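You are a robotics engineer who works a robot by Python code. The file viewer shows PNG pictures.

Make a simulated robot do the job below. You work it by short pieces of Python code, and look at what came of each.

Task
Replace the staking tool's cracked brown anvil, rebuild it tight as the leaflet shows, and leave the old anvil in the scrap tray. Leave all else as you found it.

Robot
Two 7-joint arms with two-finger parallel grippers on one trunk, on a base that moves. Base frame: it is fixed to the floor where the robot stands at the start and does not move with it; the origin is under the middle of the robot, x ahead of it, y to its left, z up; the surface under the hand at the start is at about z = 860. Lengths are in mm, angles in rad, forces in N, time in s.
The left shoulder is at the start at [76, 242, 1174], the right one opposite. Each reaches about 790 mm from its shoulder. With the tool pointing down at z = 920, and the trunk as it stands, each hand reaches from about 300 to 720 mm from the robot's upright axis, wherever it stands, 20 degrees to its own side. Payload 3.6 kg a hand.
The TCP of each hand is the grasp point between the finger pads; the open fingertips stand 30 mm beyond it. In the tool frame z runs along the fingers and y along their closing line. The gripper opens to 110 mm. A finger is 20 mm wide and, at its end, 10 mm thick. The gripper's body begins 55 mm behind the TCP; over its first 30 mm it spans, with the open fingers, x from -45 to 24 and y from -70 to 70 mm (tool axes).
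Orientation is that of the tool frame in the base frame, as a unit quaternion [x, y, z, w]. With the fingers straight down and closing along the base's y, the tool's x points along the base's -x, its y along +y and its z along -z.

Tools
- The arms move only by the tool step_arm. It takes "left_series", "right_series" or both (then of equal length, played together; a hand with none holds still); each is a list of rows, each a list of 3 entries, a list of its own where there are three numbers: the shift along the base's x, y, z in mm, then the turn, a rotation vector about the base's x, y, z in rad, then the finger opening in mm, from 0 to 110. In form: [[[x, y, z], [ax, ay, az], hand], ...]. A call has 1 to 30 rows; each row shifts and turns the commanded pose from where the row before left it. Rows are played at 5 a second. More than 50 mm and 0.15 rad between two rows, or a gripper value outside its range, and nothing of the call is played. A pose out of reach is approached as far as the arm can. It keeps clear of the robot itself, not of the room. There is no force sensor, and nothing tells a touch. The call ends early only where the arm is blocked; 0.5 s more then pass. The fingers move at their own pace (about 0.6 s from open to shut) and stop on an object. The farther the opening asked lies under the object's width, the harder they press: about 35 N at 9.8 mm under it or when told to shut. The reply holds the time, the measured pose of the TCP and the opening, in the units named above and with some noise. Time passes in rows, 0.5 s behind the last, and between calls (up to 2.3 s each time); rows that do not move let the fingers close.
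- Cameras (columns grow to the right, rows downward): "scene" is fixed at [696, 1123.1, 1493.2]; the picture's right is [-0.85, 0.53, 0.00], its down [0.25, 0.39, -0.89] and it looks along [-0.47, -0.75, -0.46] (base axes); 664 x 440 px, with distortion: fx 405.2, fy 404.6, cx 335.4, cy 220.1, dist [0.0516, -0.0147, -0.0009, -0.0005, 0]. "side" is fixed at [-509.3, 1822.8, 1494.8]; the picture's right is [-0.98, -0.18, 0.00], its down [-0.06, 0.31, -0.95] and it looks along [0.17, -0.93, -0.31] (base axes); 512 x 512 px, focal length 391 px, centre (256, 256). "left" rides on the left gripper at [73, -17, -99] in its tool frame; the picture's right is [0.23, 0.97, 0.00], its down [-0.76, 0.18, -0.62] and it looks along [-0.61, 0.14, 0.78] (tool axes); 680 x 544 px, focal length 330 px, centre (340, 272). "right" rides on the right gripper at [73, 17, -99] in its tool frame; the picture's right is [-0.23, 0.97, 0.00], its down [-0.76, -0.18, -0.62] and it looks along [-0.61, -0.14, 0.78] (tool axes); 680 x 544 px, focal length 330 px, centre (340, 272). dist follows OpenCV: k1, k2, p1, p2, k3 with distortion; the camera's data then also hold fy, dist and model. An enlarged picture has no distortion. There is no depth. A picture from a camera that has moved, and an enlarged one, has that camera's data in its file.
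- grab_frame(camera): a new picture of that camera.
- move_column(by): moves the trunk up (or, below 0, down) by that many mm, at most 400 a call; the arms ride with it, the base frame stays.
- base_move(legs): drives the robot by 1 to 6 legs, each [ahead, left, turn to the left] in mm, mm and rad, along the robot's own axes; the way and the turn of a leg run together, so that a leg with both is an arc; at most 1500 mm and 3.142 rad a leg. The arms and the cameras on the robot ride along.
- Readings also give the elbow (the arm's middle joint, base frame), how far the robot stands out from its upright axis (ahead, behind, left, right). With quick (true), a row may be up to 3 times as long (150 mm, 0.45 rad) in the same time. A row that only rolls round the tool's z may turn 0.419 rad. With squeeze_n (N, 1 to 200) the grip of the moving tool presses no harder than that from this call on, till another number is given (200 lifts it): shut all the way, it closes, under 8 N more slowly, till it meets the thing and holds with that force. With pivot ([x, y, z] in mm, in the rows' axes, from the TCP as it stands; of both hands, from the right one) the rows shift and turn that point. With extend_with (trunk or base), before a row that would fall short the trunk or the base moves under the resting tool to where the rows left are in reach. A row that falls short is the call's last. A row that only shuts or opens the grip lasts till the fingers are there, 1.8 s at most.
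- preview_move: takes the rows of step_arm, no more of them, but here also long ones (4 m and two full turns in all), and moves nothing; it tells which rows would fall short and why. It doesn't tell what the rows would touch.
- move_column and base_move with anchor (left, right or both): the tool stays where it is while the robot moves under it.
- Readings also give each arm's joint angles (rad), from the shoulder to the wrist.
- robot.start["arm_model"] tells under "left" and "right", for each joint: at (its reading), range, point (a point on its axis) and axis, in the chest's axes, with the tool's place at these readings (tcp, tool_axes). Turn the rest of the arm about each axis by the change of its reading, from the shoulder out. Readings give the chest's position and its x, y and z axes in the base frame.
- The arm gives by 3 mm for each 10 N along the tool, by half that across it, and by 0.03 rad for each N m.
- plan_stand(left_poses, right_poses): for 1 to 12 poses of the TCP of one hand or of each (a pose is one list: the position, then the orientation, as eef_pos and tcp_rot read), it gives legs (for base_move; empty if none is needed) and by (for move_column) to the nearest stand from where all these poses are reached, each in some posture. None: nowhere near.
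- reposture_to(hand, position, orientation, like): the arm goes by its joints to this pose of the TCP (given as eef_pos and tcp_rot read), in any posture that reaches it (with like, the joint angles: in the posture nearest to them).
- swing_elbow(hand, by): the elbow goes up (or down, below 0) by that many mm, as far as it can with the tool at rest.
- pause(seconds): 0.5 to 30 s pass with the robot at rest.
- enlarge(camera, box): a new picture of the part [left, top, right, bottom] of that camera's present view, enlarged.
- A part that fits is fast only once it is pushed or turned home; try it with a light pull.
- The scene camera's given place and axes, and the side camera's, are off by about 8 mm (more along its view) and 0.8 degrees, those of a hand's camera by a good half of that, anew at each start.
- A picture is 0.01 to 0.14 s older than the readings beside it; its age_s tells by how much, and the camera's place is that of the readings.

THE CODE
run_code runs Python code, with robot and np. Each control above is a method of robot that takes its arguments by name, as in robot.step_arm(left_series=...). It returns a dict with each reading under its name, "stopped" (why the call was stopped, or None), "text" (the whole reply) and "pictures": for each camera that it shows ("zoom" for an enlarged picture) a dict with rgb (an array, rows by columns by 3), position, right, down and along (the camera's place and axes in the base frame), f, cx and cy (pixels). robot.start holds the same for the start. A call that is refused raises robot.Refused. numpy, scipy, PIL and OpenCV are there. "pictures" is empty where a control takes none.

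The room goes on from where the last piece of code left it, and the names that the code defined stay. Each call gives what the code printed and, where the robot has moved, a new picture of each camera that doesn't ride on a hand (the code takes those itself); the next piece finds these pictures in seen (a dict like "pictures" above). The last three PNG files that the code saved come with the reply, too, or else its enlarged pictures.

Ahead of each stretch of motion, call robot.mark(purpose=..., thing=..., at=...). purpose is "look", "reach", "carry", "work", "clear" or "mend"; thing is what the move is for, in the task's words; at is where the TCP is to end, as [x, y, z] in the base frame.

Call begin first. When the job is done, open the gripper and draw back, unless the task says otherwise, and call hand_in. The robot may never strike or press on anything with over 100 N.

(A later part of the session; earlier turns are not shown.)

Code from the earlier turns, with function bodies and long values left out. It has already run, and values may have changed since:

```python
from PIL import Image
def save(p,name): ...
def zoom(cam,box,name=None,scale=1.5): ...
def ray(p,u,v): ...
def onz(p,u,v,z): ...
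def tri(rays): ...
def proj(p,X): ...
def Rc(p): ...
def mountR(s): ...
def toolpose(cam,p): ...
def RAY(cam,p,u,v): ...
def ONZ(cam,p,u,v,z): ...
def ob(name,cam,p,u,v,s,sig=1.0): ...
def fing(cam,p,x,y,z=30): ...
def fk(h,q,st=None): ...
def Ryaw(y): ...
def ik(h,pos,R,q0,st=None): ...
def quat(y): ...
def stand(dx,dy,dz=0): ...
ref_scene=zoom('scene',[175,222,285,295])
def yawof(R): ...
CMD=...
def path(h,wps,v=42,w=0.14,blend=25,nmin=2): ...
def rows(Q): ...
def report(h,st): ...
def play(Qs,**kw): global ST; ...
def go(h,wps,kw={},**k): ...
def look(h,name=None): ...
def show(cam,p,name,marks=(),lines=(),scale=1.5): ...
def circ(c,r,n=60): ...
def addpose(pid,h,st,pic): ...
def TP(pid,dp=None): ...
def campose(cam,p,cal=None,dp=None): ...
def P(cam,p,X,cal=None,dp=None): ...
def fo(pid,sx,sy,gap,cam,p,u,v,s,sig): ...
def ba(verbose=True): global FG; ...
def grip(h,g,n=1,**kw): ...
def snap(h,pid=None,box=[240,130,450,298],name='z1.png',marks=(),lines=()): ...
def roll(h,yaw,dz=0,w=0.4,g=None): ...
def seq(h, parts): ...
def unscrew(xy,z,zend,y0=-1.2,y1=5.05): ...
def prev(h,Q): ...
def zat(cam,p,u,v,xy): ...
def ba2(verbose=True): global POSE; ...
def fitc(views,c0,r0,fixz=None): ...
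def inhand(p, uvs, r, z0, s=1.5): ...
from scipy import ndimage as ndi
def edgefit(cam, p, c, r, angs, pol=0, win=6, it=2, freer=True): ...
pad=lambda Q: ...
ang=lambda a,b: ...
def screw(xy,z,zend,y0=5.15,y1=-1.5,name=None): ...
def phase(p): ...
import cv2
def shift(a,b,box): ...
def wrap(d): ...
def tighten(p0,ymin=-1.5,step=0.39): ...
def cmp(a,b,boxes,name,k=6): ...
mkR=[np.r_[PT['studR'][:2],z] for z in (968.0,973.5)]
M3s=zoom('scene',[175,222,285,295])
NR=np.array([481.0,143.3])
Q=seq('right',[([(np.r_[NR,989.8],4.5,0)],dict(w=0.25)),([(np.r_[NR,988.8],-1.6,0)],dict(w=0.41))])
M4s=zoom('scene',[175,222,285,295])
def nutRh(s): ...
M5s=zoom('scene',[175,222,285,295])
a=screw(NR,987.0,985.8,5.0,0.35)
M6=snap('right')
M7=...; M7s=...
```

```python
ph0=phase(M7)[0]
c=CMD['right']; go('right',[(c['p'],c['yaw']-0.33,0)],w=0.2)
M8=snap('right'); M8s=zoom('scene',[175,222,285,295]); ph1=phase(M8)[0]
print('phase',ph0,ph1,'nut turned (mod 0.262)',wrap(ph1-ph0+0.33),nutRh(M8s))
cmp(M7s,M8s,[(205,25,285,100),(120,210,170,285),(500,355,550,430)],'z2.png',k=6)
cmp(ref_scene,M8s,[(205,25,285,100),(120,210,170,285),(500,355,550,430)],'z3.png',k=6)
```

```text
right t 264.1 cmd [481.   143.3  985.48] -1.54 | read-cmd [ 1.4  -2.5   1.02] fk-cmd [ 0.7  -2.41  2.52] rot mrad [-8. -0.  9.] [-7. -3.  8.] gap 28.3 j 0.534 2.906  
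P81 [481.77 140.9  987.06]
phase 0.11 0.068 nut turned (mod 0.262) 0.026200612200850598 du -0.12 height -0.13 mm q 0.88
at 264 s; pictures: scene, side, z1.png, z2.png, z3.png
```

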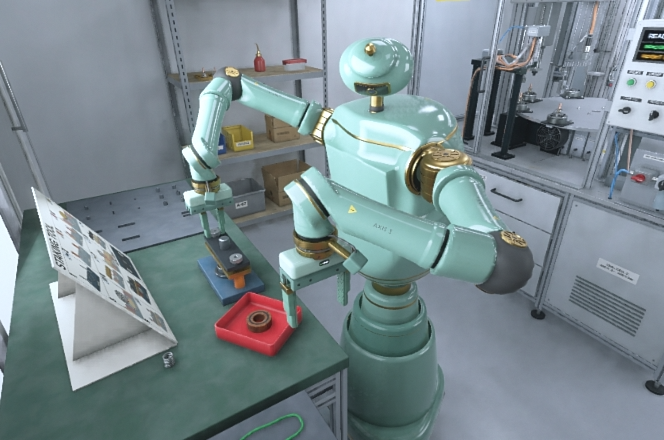

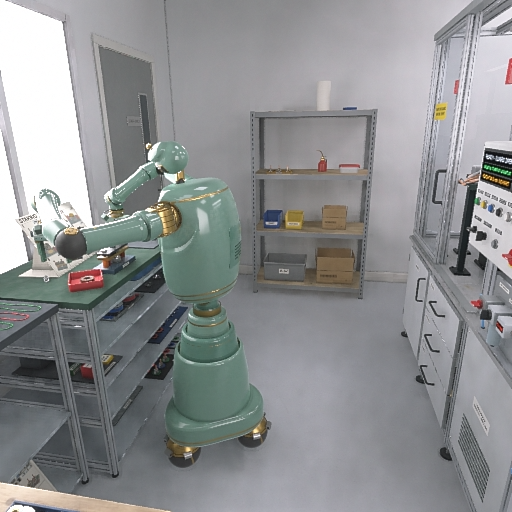

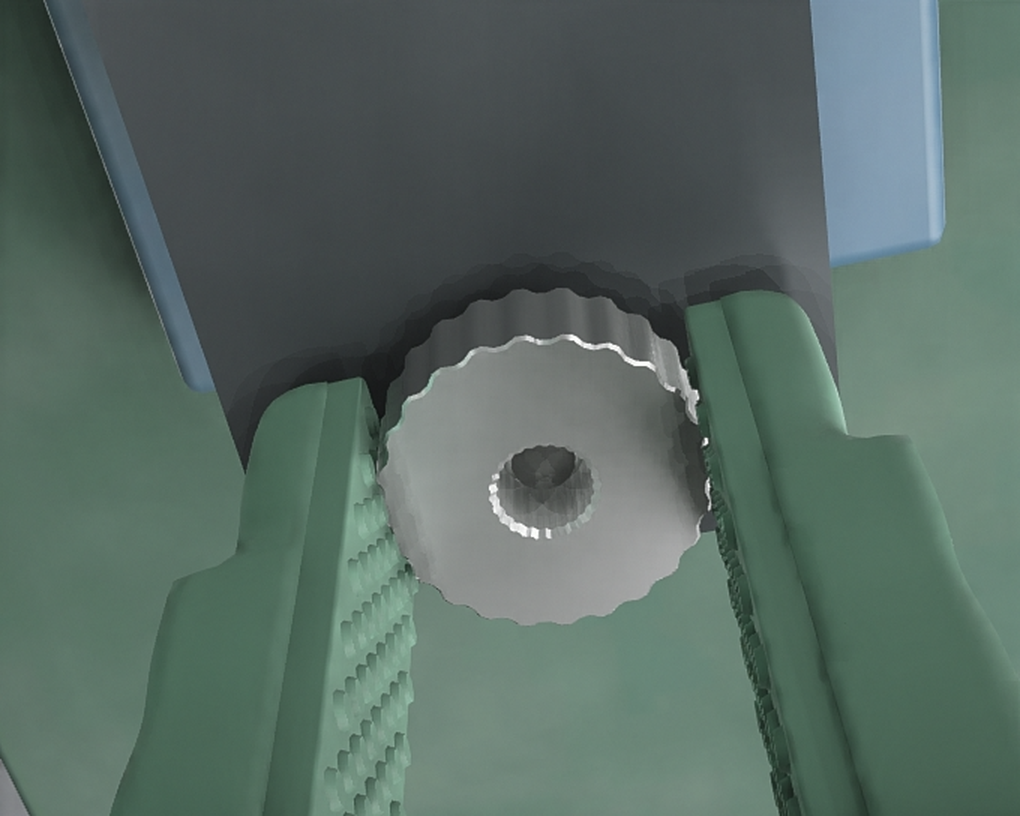

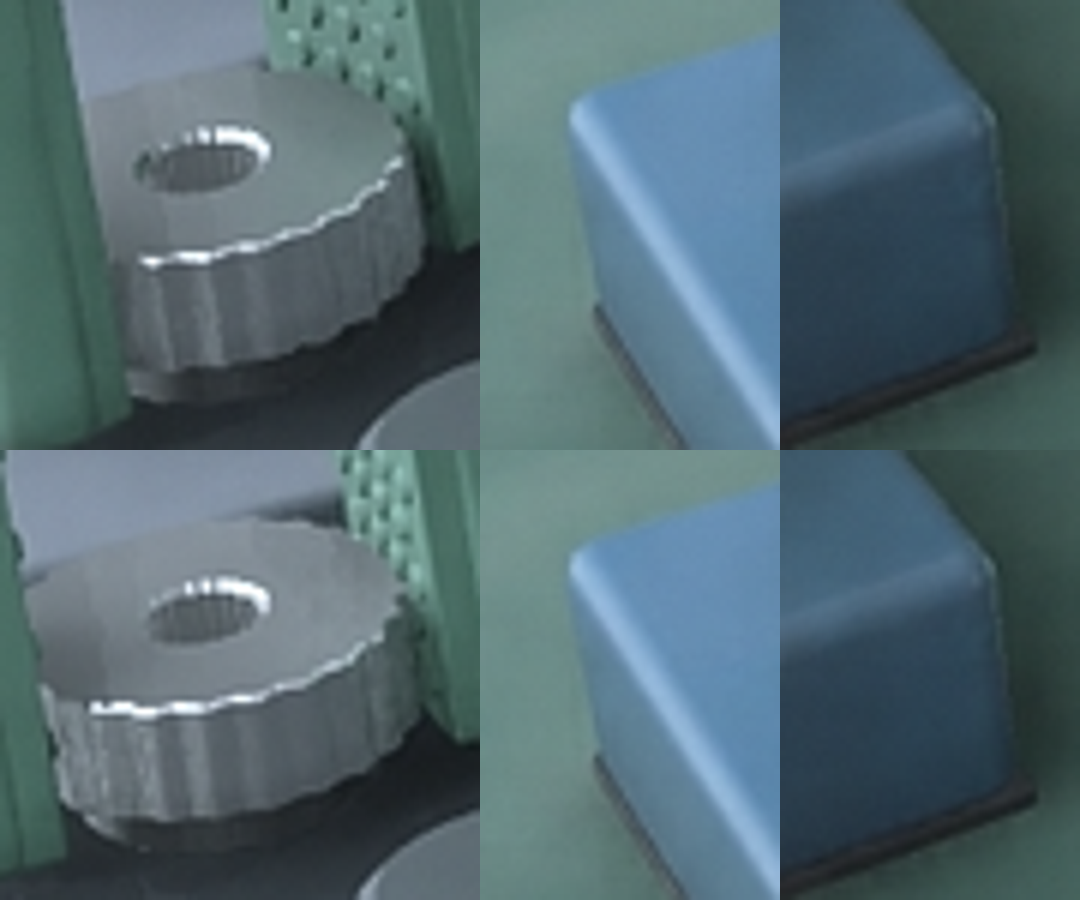

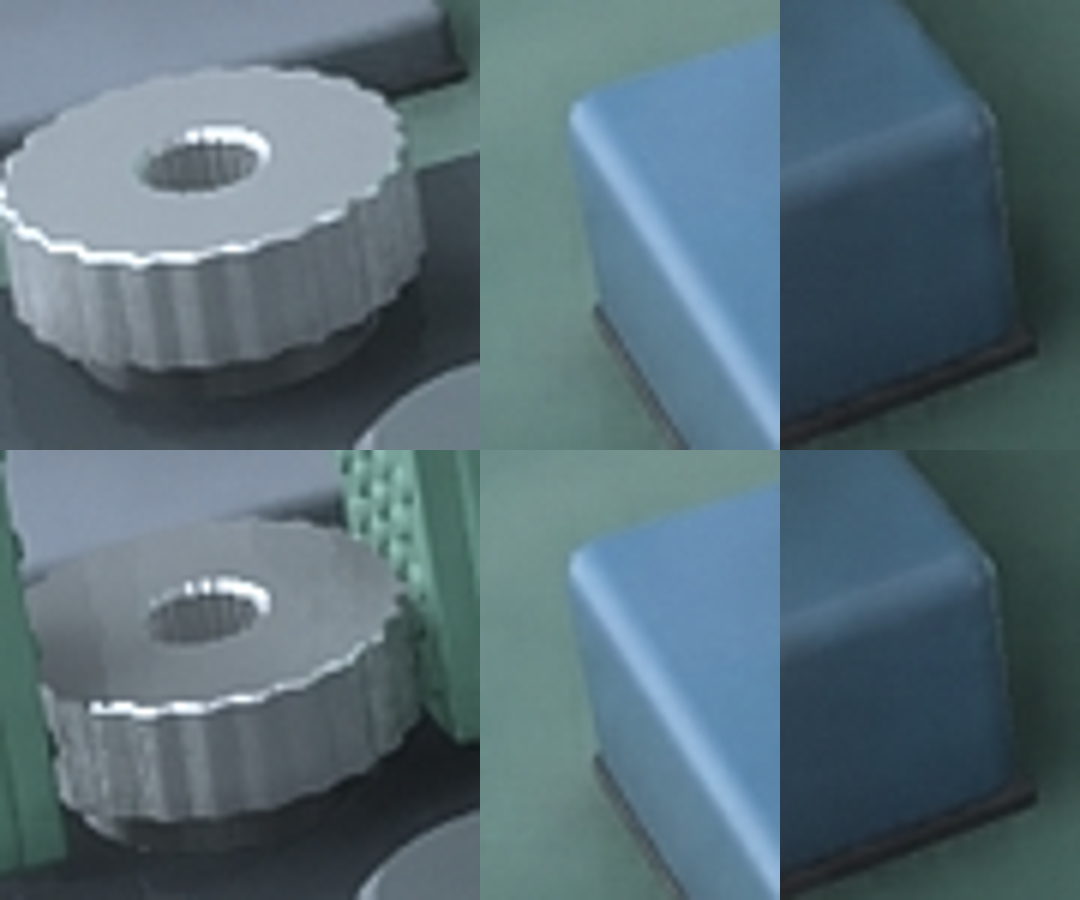

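```python
def bore(p,cuv):
    t,Rt=TP(p['pid']); g=p['rgb'].astype(float).mean(2)
    o,d=RAY('right',p,cuv[0]/1.5,cuv[1]/1.5); o=Rt.T@(o-t); d=Rt.T@d; c=o+d*(19-o[2])/d[2]
    A=np.linspace(np.pi-1.25,np.pi+1.25,251); zs=np.linspace(1.2,6.5,40)
    X=c+np.stack([4.2*np.cos(A)[None]+0*zs[:,None],4.2*np.sin(A)[None]+0*zs[:,None],zs[:,None]+0*A[None]],-1)
    uv=P('right',p,t+X@Rt.T)-0.5
    im=ndi.map_coordinates(g,[uv[...,1],uv[...,0]],order=3); return im
ims=[bore(M6,(547,497)),bore(M7,(544,487)),bore(M8,(545,492))]
hp=[(lambda v:v-ndi.gaussian_filter1d(v,8))(im.mean(0)) for im in ims]
for a,b in ((0,1),(1,2)):
    cs=[(s*0.01,np.corrcoef(hp[a][60:190],hp[b][60+s:190+s])[0,1]) for s in range(-60,60)]
    print([(round(x,2),round(y,2)) for x,y in sorted(cs,key=lambda e:-e[1])[:6]])
Image.fromarray(np.clip(128+12*np.vstack([im-ndi.gaussian_filter1d(im,8,axis=1) for im in ims]),0,255).astype(np.uint8)).resize((1004,480),Image.BICUBIC).save('z1.png')
cmp(M7,M8,[(315,280,410,370)],'z2.png',k=6)
```

```text
[(0.04, np.float64(0.66)), (0.05, np.float64(0.65)), (0.03, np.float64(0.58)), (0.06, np.float64(0.56)), (-0.23, np.float64(0.52)), (0.33, np.float64(0.52))]
[(-0.04, np.float64(0.87)), (-0.03, np.float64(0.83)), (-0.05, np.float64(0.82)), (-0.32, np.float64(0.71)), (-0.02, np.float64(0.7)), (-0.06, np.float64(0.69))]
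at 264 s; pictures: z1.png, z2.png
```

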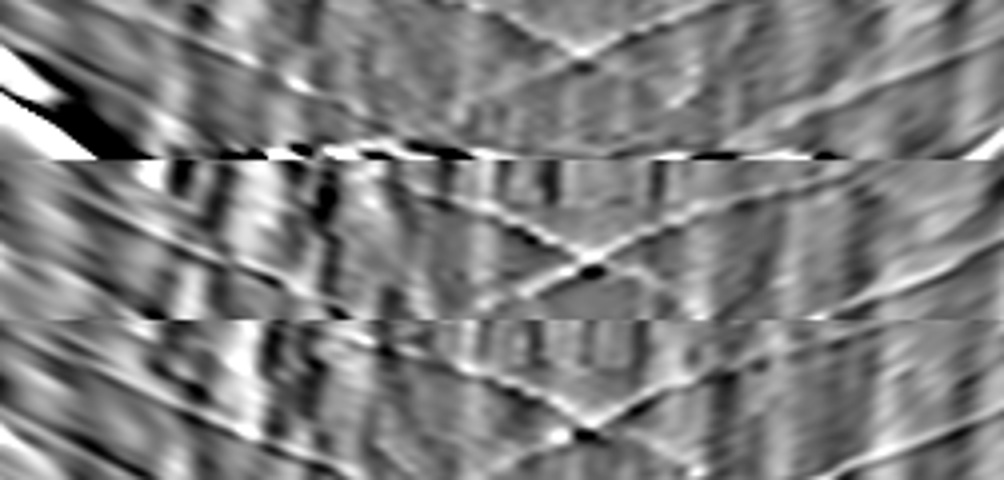

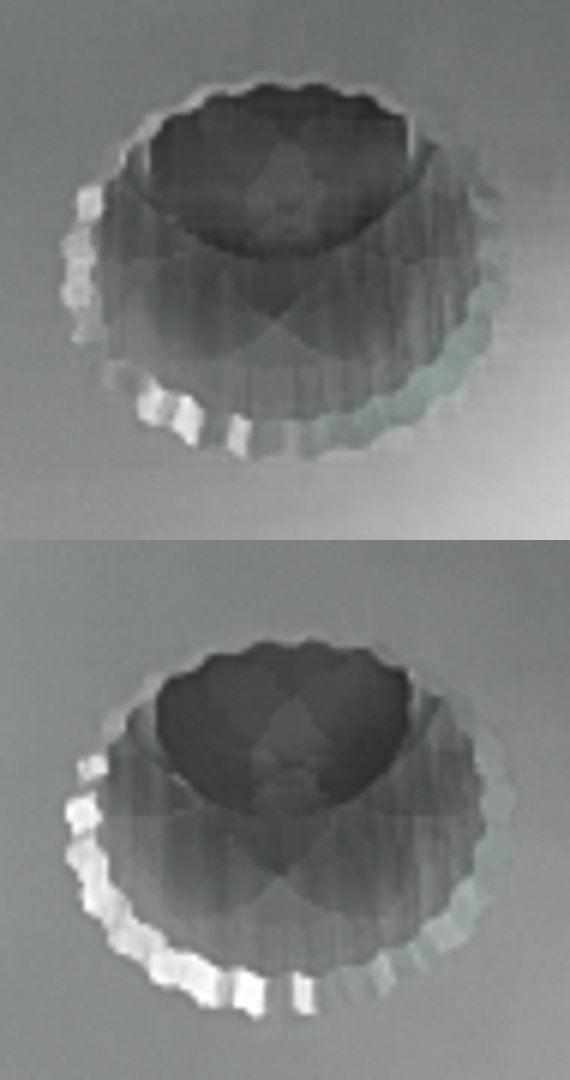

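```python
def probe(pprev,step):
    ph0=phase(pprev)[0]; y0=yawof(TP(pprev['pid'])[1])
    c=CMD['right']; go('right',[(c['p'],c['yaw']-step,0)],w=0.15)
    p=snap('right'); ph1=phase(p)[0]; y1=yawof(TP(p['pid'])[1]); dy=(y0-y1+np.pi)%(2*np.pi)-np.pi
    turned=wrap(ph1-ph0+dy-dy/2)+dy/2
    print('   hand turned %.3f nut turned %.3f'%(dy,turned)); return p,turned,dy
M9,turned,dy=probe(M8,0.14)
M9s=zoom('scene',[175,222,285,295]); print(nutRh(M9s)); cmp(M8s,M9s,[(205,25,285,100)],'z2.png',k=6)
```

```text
right t 265.1 cmd [481.   143.3  985.48] -1.68 | read-cmd [ 1.4  -2.5   1.02] fk-cmd [ 0.04 -1.21 -0.57] rot mrad [-3.  0.  6.] [-2. -0.  6.] gap 28.3 j 0.508 3.007  
P82 [481.54 141.22 985.7 ]
   hand turned 0.142 nut turned 0.129
du 0.50 height -0.19 mm q 0.88
at 265 s; pictures: scene, side, z1.png, z2.png
```

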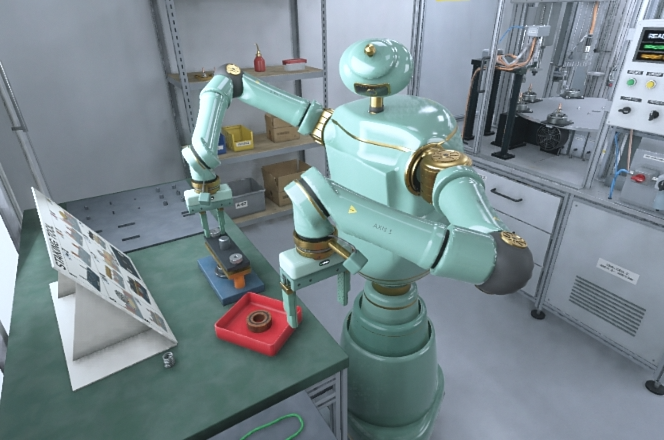

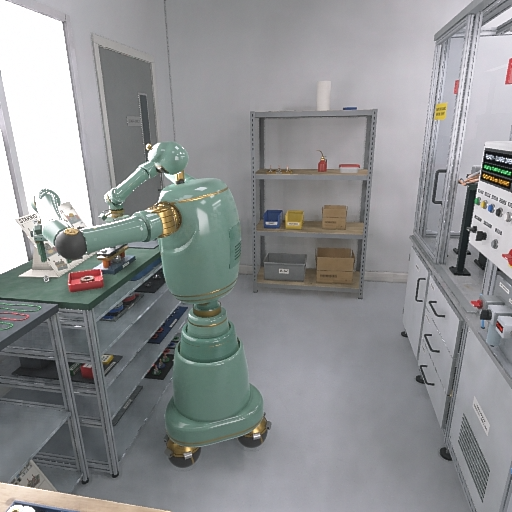

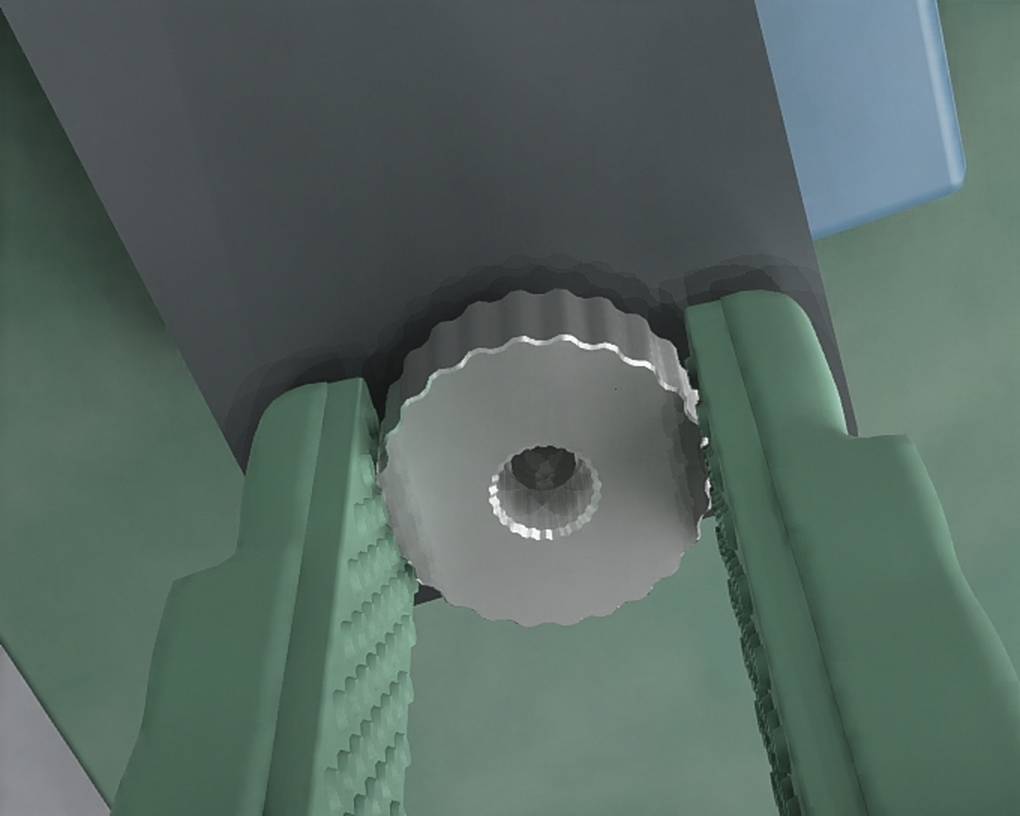

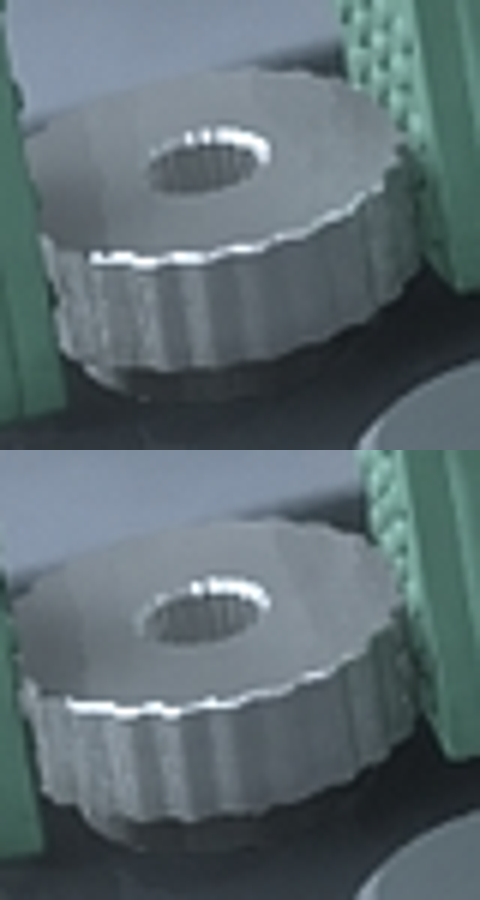

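```python
robot.mark(purpose='clear',thing='right nut',at=[481,143,1030])
grip('right',44)
robot.mark(purpose='reach',thing='left nut',at=[478,298,986])
Q=path('right',[([481,143.3,1030],-1.55,44),([478,299,1030],0.65,44),([478,299,985.8],0.8,40)],blend=22,v=36,w=0.148)
print(Q[:,:4].round(1).tolist())
if prev('right',Q): play({'right':Q})
K0=snap('right'); t,Rt=TP(K0['pid']); show('right',K0,'z1.png',[t+Rt[:,2]*(t[2]-968)])
K0s=zoom('scene',[175,222,285,295]); print(nutRh(K0s)); show('scene',K0s,'z2.png')
```

```text
right t 265.8 cmd [481.   143.3  985.48] -1.68 | read-cmd [2.   0.5  0.52] fk-cmd [1.79 0.36 0.3 ] rot mrad [-3.  0. -4.] [-2. -0. -5.] gap 44.3 j 0.503 3.014  
[[481.0, 143.3, 985.5, -1.7], [481.0, 143.3, 999.8, -1.6], [480.9, 147.2, 1022.5, -1.5], [480.7, 156.3, 1028.8, -1.4], [480.6, 166.5, 1030.0, -1.2], [480.4, 176.9, 1030.0, -1.1], [480.2, 187.3, 1030.0, -0.9], [480.0, 197.7, 1030.0, -0.8], [479.8, 208.1, 1030.0, -0.6], [479.5, 218.6, 1030.0, -0.5], [479.3, 229.0, 1030.0, -0.3], [479.1, 239.4, 1030.0, -0.2], [478.9, 249.8, 1030.0, -0.0], [478.7, 260.3, 1030.0, 0.1], [478.5, 270.7, 1030.0, 0.2], [478.3, 281.0, 1029.8, 0.4], [478.2, 290.7, 1026.7, 0.5], [478.0, 298.3, 1015.0, 0.7], [478.0, 299.0, 994.1, 0.8], [478.0, 299.0, 985.8, 0.8]]
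preview 19 rows: every row is in reach
right t 270.2 cmd [478.  299.  985.8] 0.8 | read-cmd [1.7 0.  2.6] fk-cmd [0.63 0.54 1.83] rot mrad [ 1.  3. -1.] [ 2. -1. -2.] gap 40.5 j 0.253 1.058  
P83 [479.   299.07 987.98]
du -6.12 height -0.71 mm q 0.30
at 270 s; pictures: scene, side, z1.png, z2.png
```

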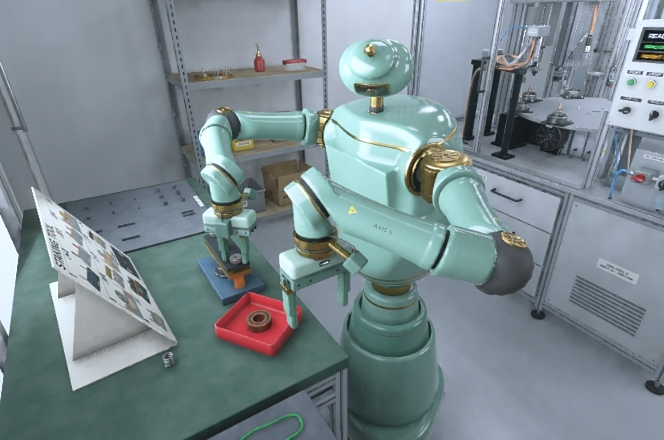

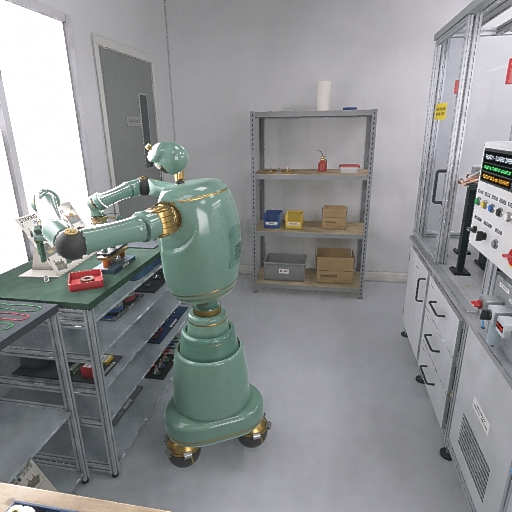

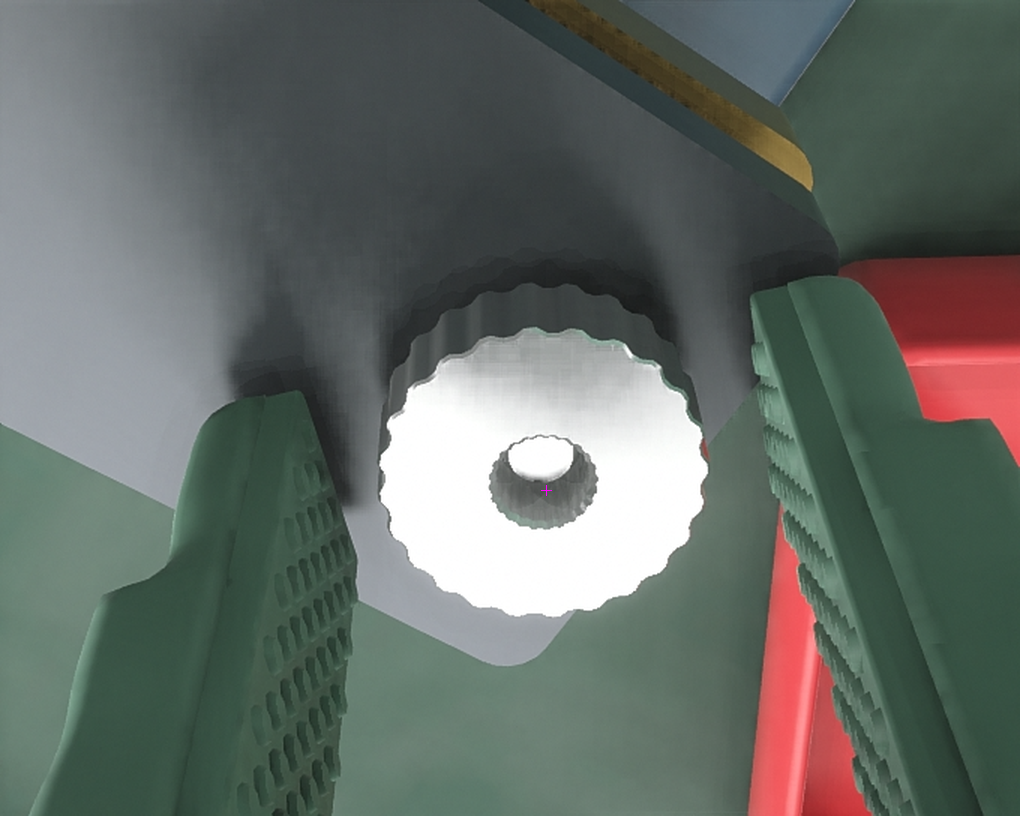

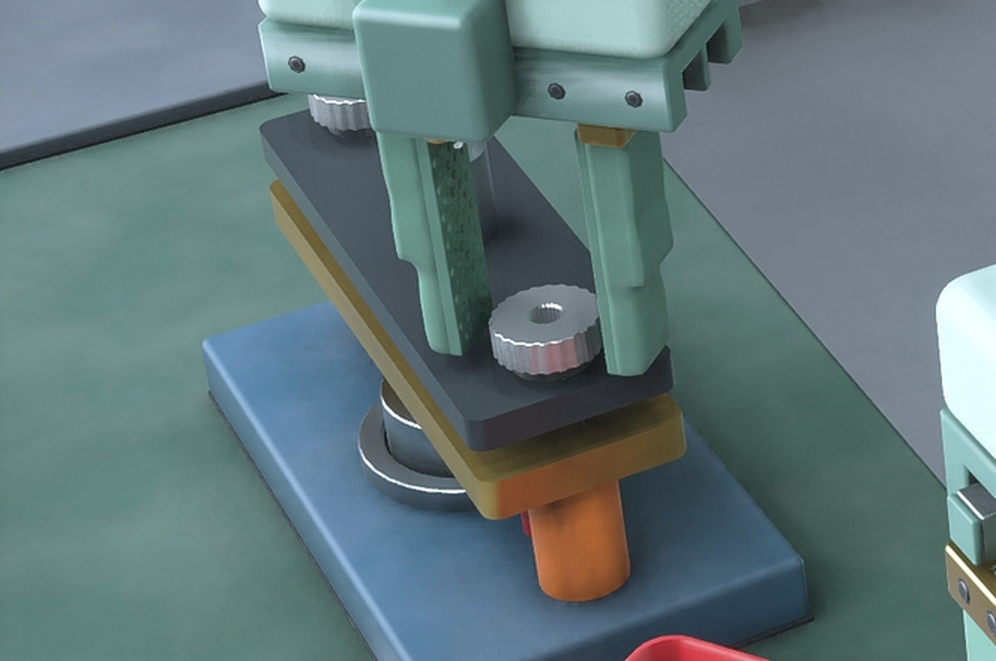

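```python
play({'right':seq('right',[([([477.6,298.6,984.8],0.8,34)],dict()),('grip',0)])})
robot.mark(purpose='work',thing='left nut',at=[478,298,986])
K=snap('right',name=None); tot=0
for i in range(5):
    K,turned,dy=probe(K,0.2); tot+=turned
    if turned<0.08: break
print('total',tot)
K1s=zoom('scene',[175,222,285,295]); show('scene',K1s,'z2.png')
for nm,bx in (('far corner',(165,76,180,112)),('near corner',(300,272,330,304)),('guide corner',(305,315,345,350)),('base',(505,360,548,425))):
    print(nm,shift(ref_scene,K1s,bx))
```

```text
right t 271.4 cmd [477.6 298.6 984.8] 0.8 | read-cmd [ 0.4 -0.5  0. ] fk-cmd [ 0.47 -1.51  0.81] rot mrad [ 2.  5. -1.] [ 2.  5. -4.] gap 28.4 j 0.255 1.056  
P84 [478.14 297.53 985.23]
right t 272.5 cmd [477.6 298.6 984.8] 0.6 | read-cmd [ 0.5 -0.5 -0.1] fk-cmd [ 0.65 -2.04  0.33] rot mrad [1. 3. 9.] [-1.  2.  8.] gap 28.2 j 0.25 1.225  
P85 [478.24 297.32 984.98]
   hand turned 0.189 nut turned 0.151
right t 273.6 cmd [477.6 298.6 984.8] 0.4 | read-cmd [ 0.5 -0.6 -0.1] fk-cmd [ 0.74 -1.62  0.66] rot mrad [ 2.  2. 15.] [ 2.  4. 14.] gap 28.2 j 0.244 1.393  
P86 [478.14 297.72 985.42]
   hand turned 0.194 nut turned 0.182
right t 274.8 cmd [477.6 298.6 984.8] 0.2 | read-cmd [ 0.4 -0.7 -0.2] fk-cmd [ 0.7  -2.05  0.58] rot mrad [ 2.  2. 12.] [ 1.  1. 13.] gap 28.2 j 0.237 1.574  
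P87 [478.27 297.44 985.17]
   hand turned 0.202 nut turned 0.187
right t 276.0 cmd [477.6 298.6 984.8] 0.0 | read-cmd [ 0.3 -0.8 -0.2] fk-cmd [ 0.69 -2.    0.84] rot mrad [ 2.  4. 16.] [ 2.  1. 17.] gap 28.2 j 0.229 1.745  
P88 [478.05 297.57 985.17]
   hand turned 0.197 nut turned 0.180
right t 277.5 cmd [477.6 298.6 984.8] -0.2 | read-cmd [ 2.4 -1.6  0.5] fk-cmd [ 1.49 -2.48  0.72] rot mrad [-2. -2. 12.] [-1. -3. 11.] gap 28.6 j 0.215 1.925  
P89 [479.43 296.89 985.21]
   hand turned 0.203 nut turned 0.143
total 0.8433415307232921
far corner [ 1.9  -0.41]
near corner [ 0.06 -0.03]
guide corner [ 0.69 -0.09]
base [0.24 0.43]
at 277 s; pictures: scene, side, z1.png, z2.png
```

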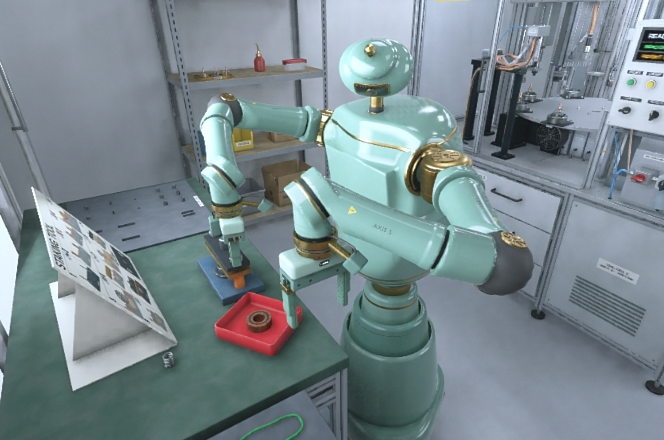

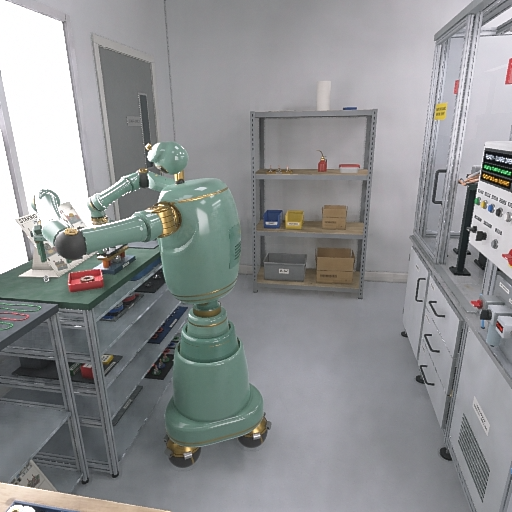

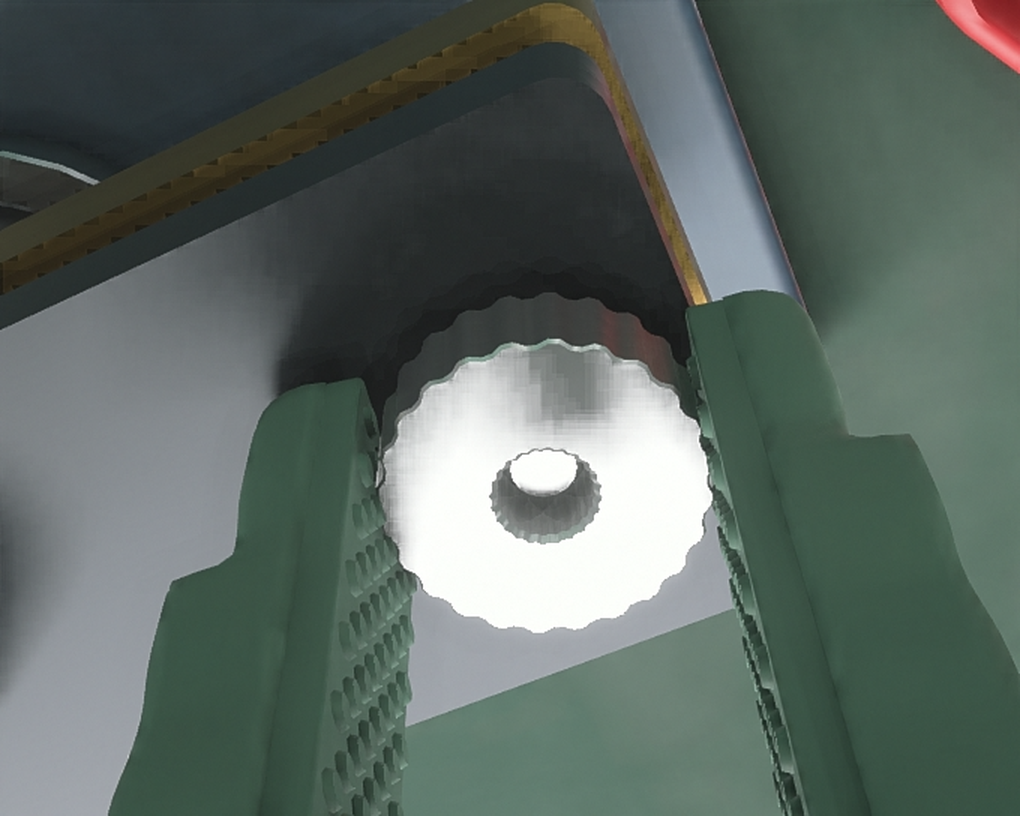

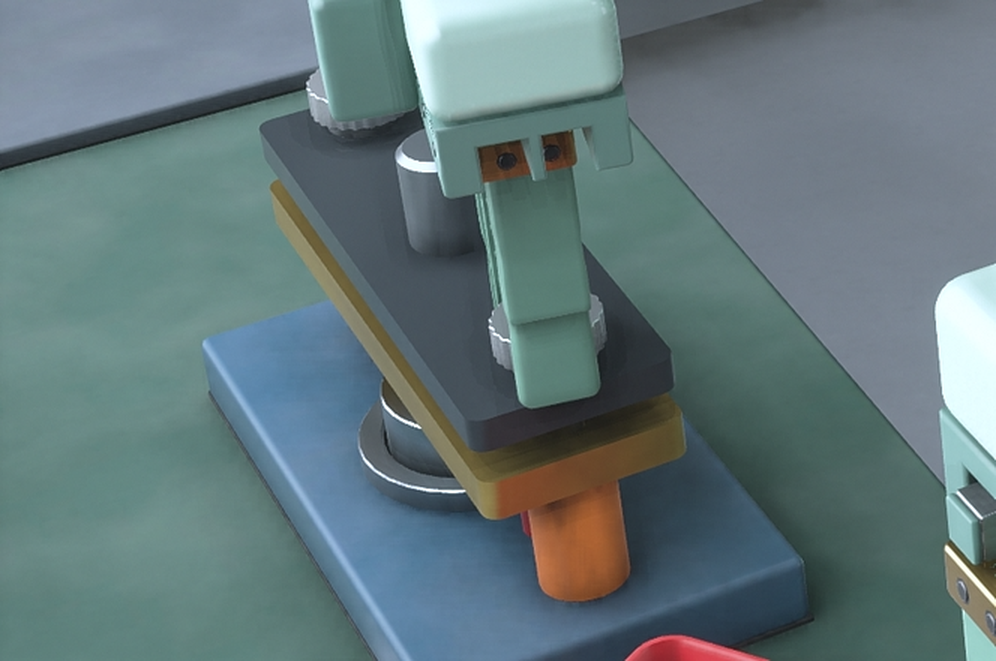

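```python
for i in range(5):
    K,turned,dy=probe(K,0.2); tot+=turned
    if turned<0.09: break
print('total',tot)
K2s=zoom('scene',[175,222,285,295]); show('scene',K2s,'z2.png')
for nm,bx in (('nutL',(347,198,382,222)),('far corner',(165,76,180,112)),('near corner',(300,272,330,304)),('guide corner',(305,315,345,350)),('base',(505,360,548,425))):
    print(nm,shift(ref_scene,K2s,bx))
```

```text
right t 278.6 cmd [477.6 298.6 984.8] -0.4 | read-cmd [ 2.6 -1.8  0.5] fk-cmd [ 1.33 -2.32  0.36] rot mrad [-2.  2.  1.] [-0.  2.  0.] gap 29.2 j 0.202 2.105  
P90 [479.1  296.79 985.22]
   hand turned 0.211 nut turned 0.002
total 0.8452710801899308
nutL [99 99]
far corner [ 1.94 -0.44]
near corner [ 0.04 -0.31]
guide corner [ 0.64 -0.04]
base [0.29 0.49]
at 279 s; pictures: scene, side, z1.png, z2.png
```

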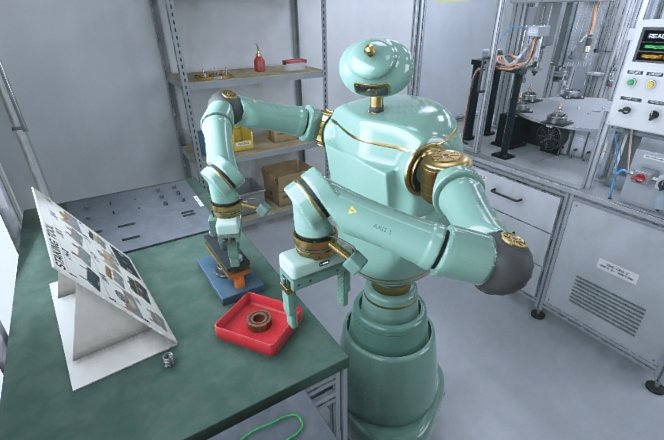

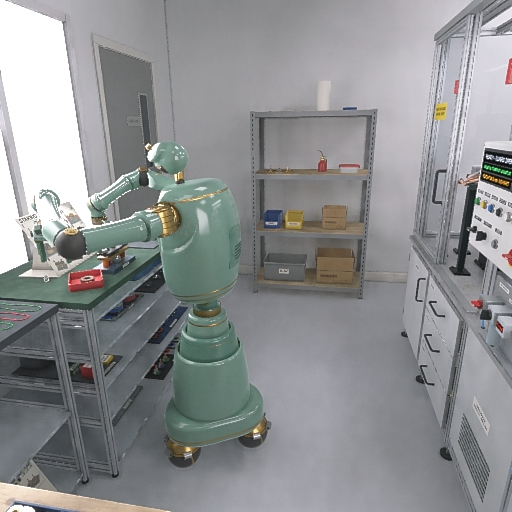

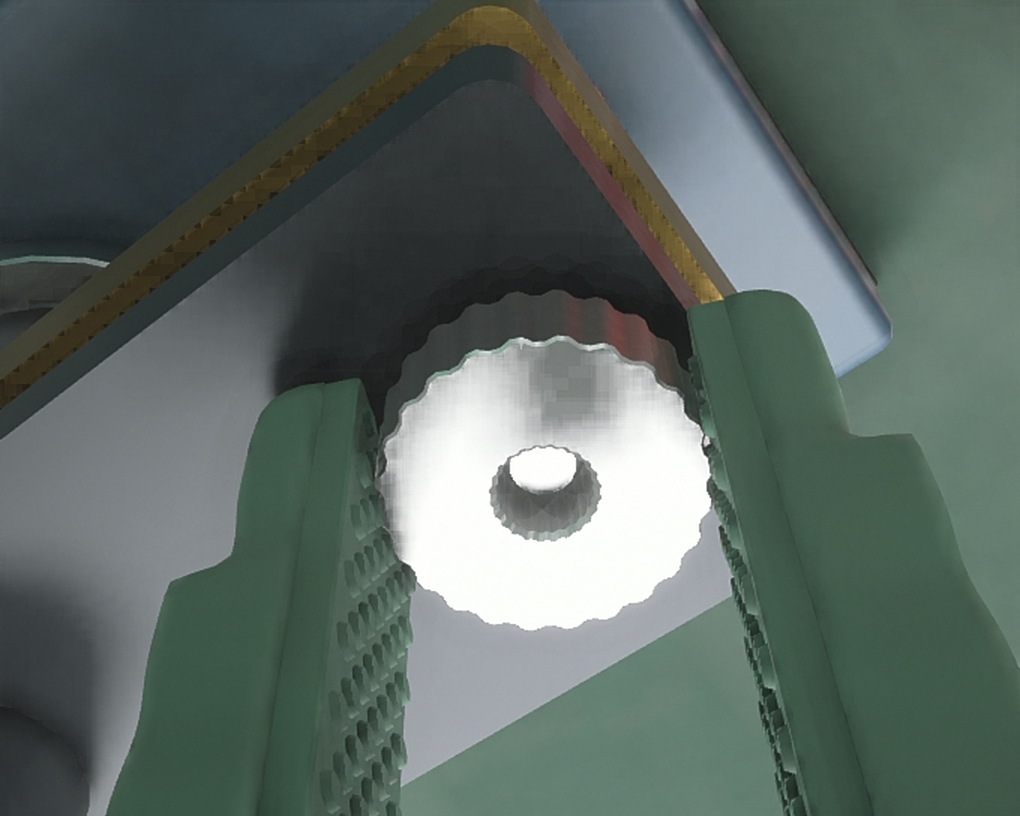

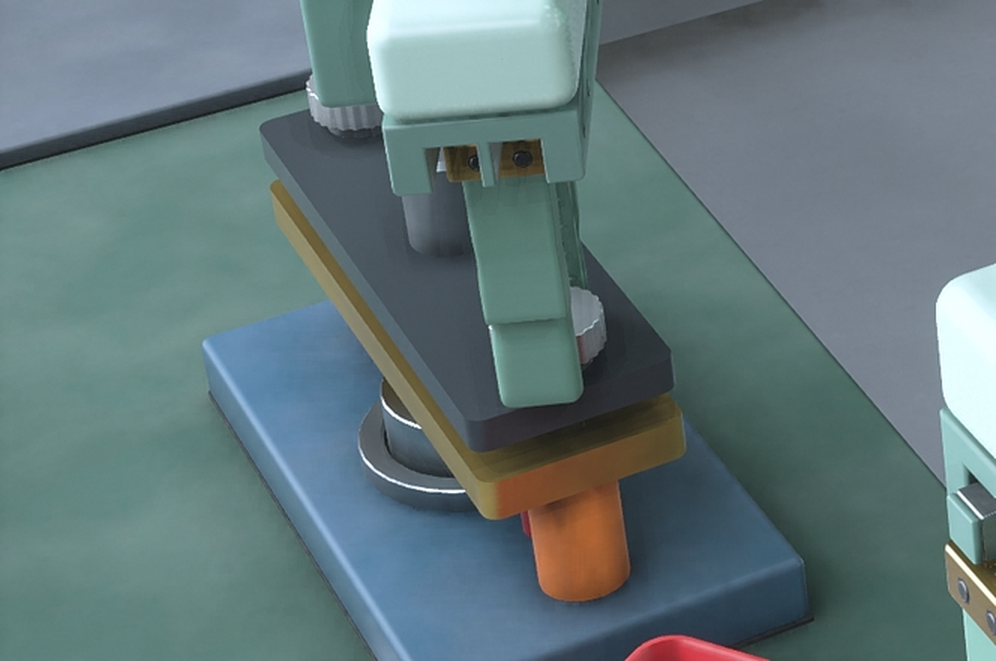

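```python
robot.mark(purpose='clear',thing='left nut',at=[478,298,1030])
grip('right',44)
robot.mark(purpose='reach',thing='right nut',at=[481,143,986])
Q=path('right',[([477.6,298.6,1032],-0.35,44),([481,143.3,1032],0.35,44),([481,143.3,985.3],0.4,40)],blend=22,v=34,w=0.148)
print(Q[:,:4].round(1).tolist())
if prev('right',Q): play({'right':Q})
J0=snap('right'); t,Rt=TP(J0['pid']); show('right',J0,'z1.png',[t+Rt[:,2]*(t[2]-968)])
J0s=zoom('scene',[175,222,285,295]); show('scene',J0s,'z2.png')
for nm,bx in (('nutL',(347,198,382,222)),('nutL all',(325,185,405,255))): print(nm,shift(ref_scene,J0s,bx))
```

```text
right t 279.5 cmd [477.6 298.6 984.8] -0.4 | read-cmd [ 2.7 -1.7  0.7] fk-cmd [ 1.43 -2.23  0.36] rot mrad [-2.  2. -1.] [-0.  2.  0.] gap 43.8 j 0.202 2.105  
[[477.6, 298.6, 984.8, -0.4], [477.6, 298.6, 998.1, -0.4], [477.7, 292.9, 1026.6, -0.3], [478.4, 262.1, 1032.0, -0.2], [479.1, 230.0, 1032.0, -0.0], [479.8, 197.8, 1032.0, 0.1], [480.5, 165.7, 1032.0, 0.2], [481.0, 143.5, 1013.5, 0.4], [481.0, 143.3, 993.0, 0.4], [481.0, 143.3, 985.3, 0.4]]
preview 9 rows: every row is in reach
right t 281.8 cmd [481.  143.3 985.3] 0.4 | read-cmd [ 0.8 -1.8  1.1] fk-cmd [-0.29 -2.57  0.41] rot mrad [-0.  2. -3.] [-0.  2. -3.] gap 39.9 j 0.698 1.23  
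P91 [481.07 141.44 986.12]
nutL [-0.09  0.46]
nutL all [-0.2   0.47]
at 282 s; pictures: scene, side, z1.png, z2.png
```

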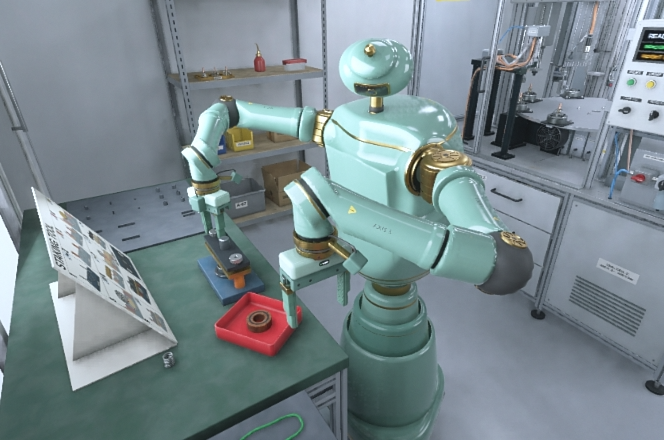

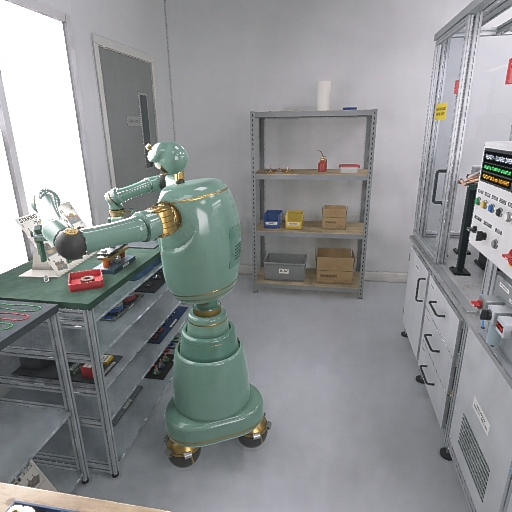

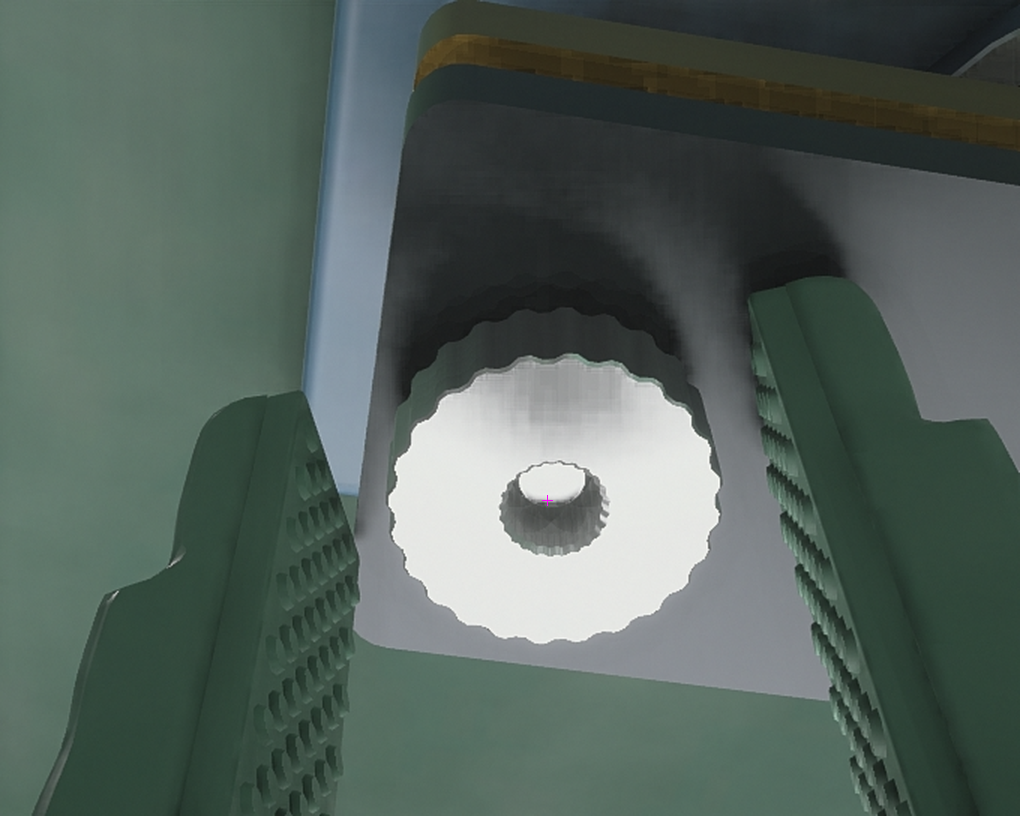

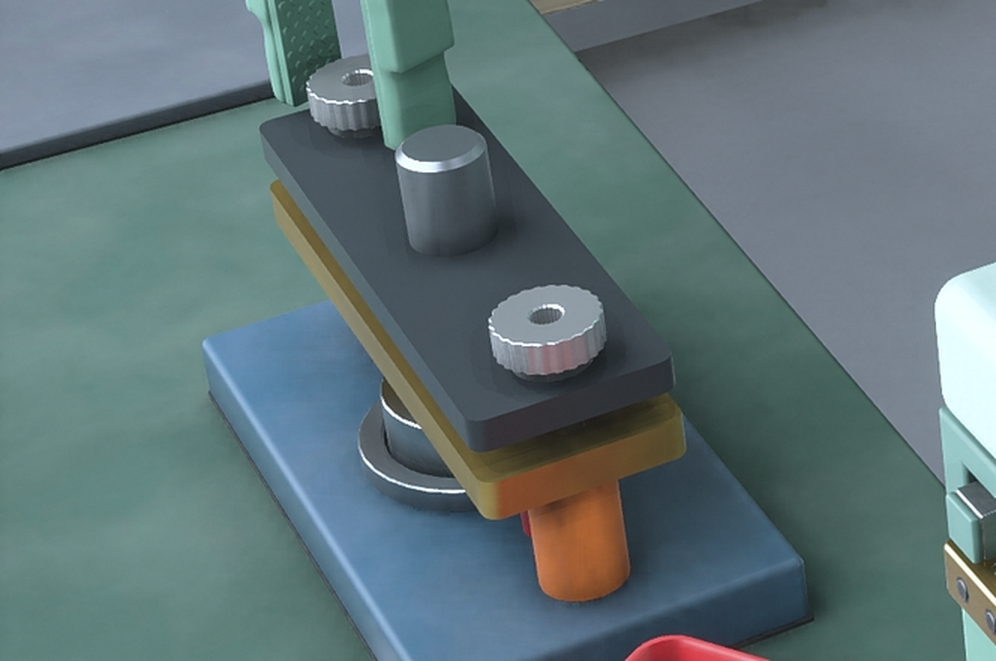

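```python
play({'right':seq('right',[([([481.4,143.8,985.3],0.4,34)],dict()),('grip',0)])})
robot.mark(purpose='work',thing='right nut',at=[481,143,986])
J=snap('right',name=None); tot=0
for i in range(7):
    J,turned,dy=probe(J,0.2); tot+=turned
    if turned<0.07: break
print('total',tot)
J1s=zoom('scene',[175,222,285,295]); show('scene',J1s,'z2.png'); print(nutRh(J1s))
```

```text
right t 282.8 cmd [481.4 143.8 985.3] 0.4 | read-cmd [ 1.1 -1.2  1.3] fk-cmd [ 0.41 -2.88  1.97] rot mrad [-3.  4. -3.] [-1.  3. -3.] gap 28.4 j 0.695 1.227  
P92 [482.18 141.95 986.59]
right t 284.0 cmd [481.4 143.8 985.3] 0.2 | read-cmd [ 1.6 -0.7  1.7] fk-cmd [ 0.64 -2.32  1.31] rot mrad [-2. -0. 10.] [-0. -0. 10.] gap 29.1 j 0.689 1.4  
P93 [482.6  142.19 986.6 ]
   hand turned 0.188 nut turned 0.004
total 0.004104552537449374
du 8.00 height 1.99 mm q 0.15
at 284 s; pictures: scene, side, z1.png, z2.png
```

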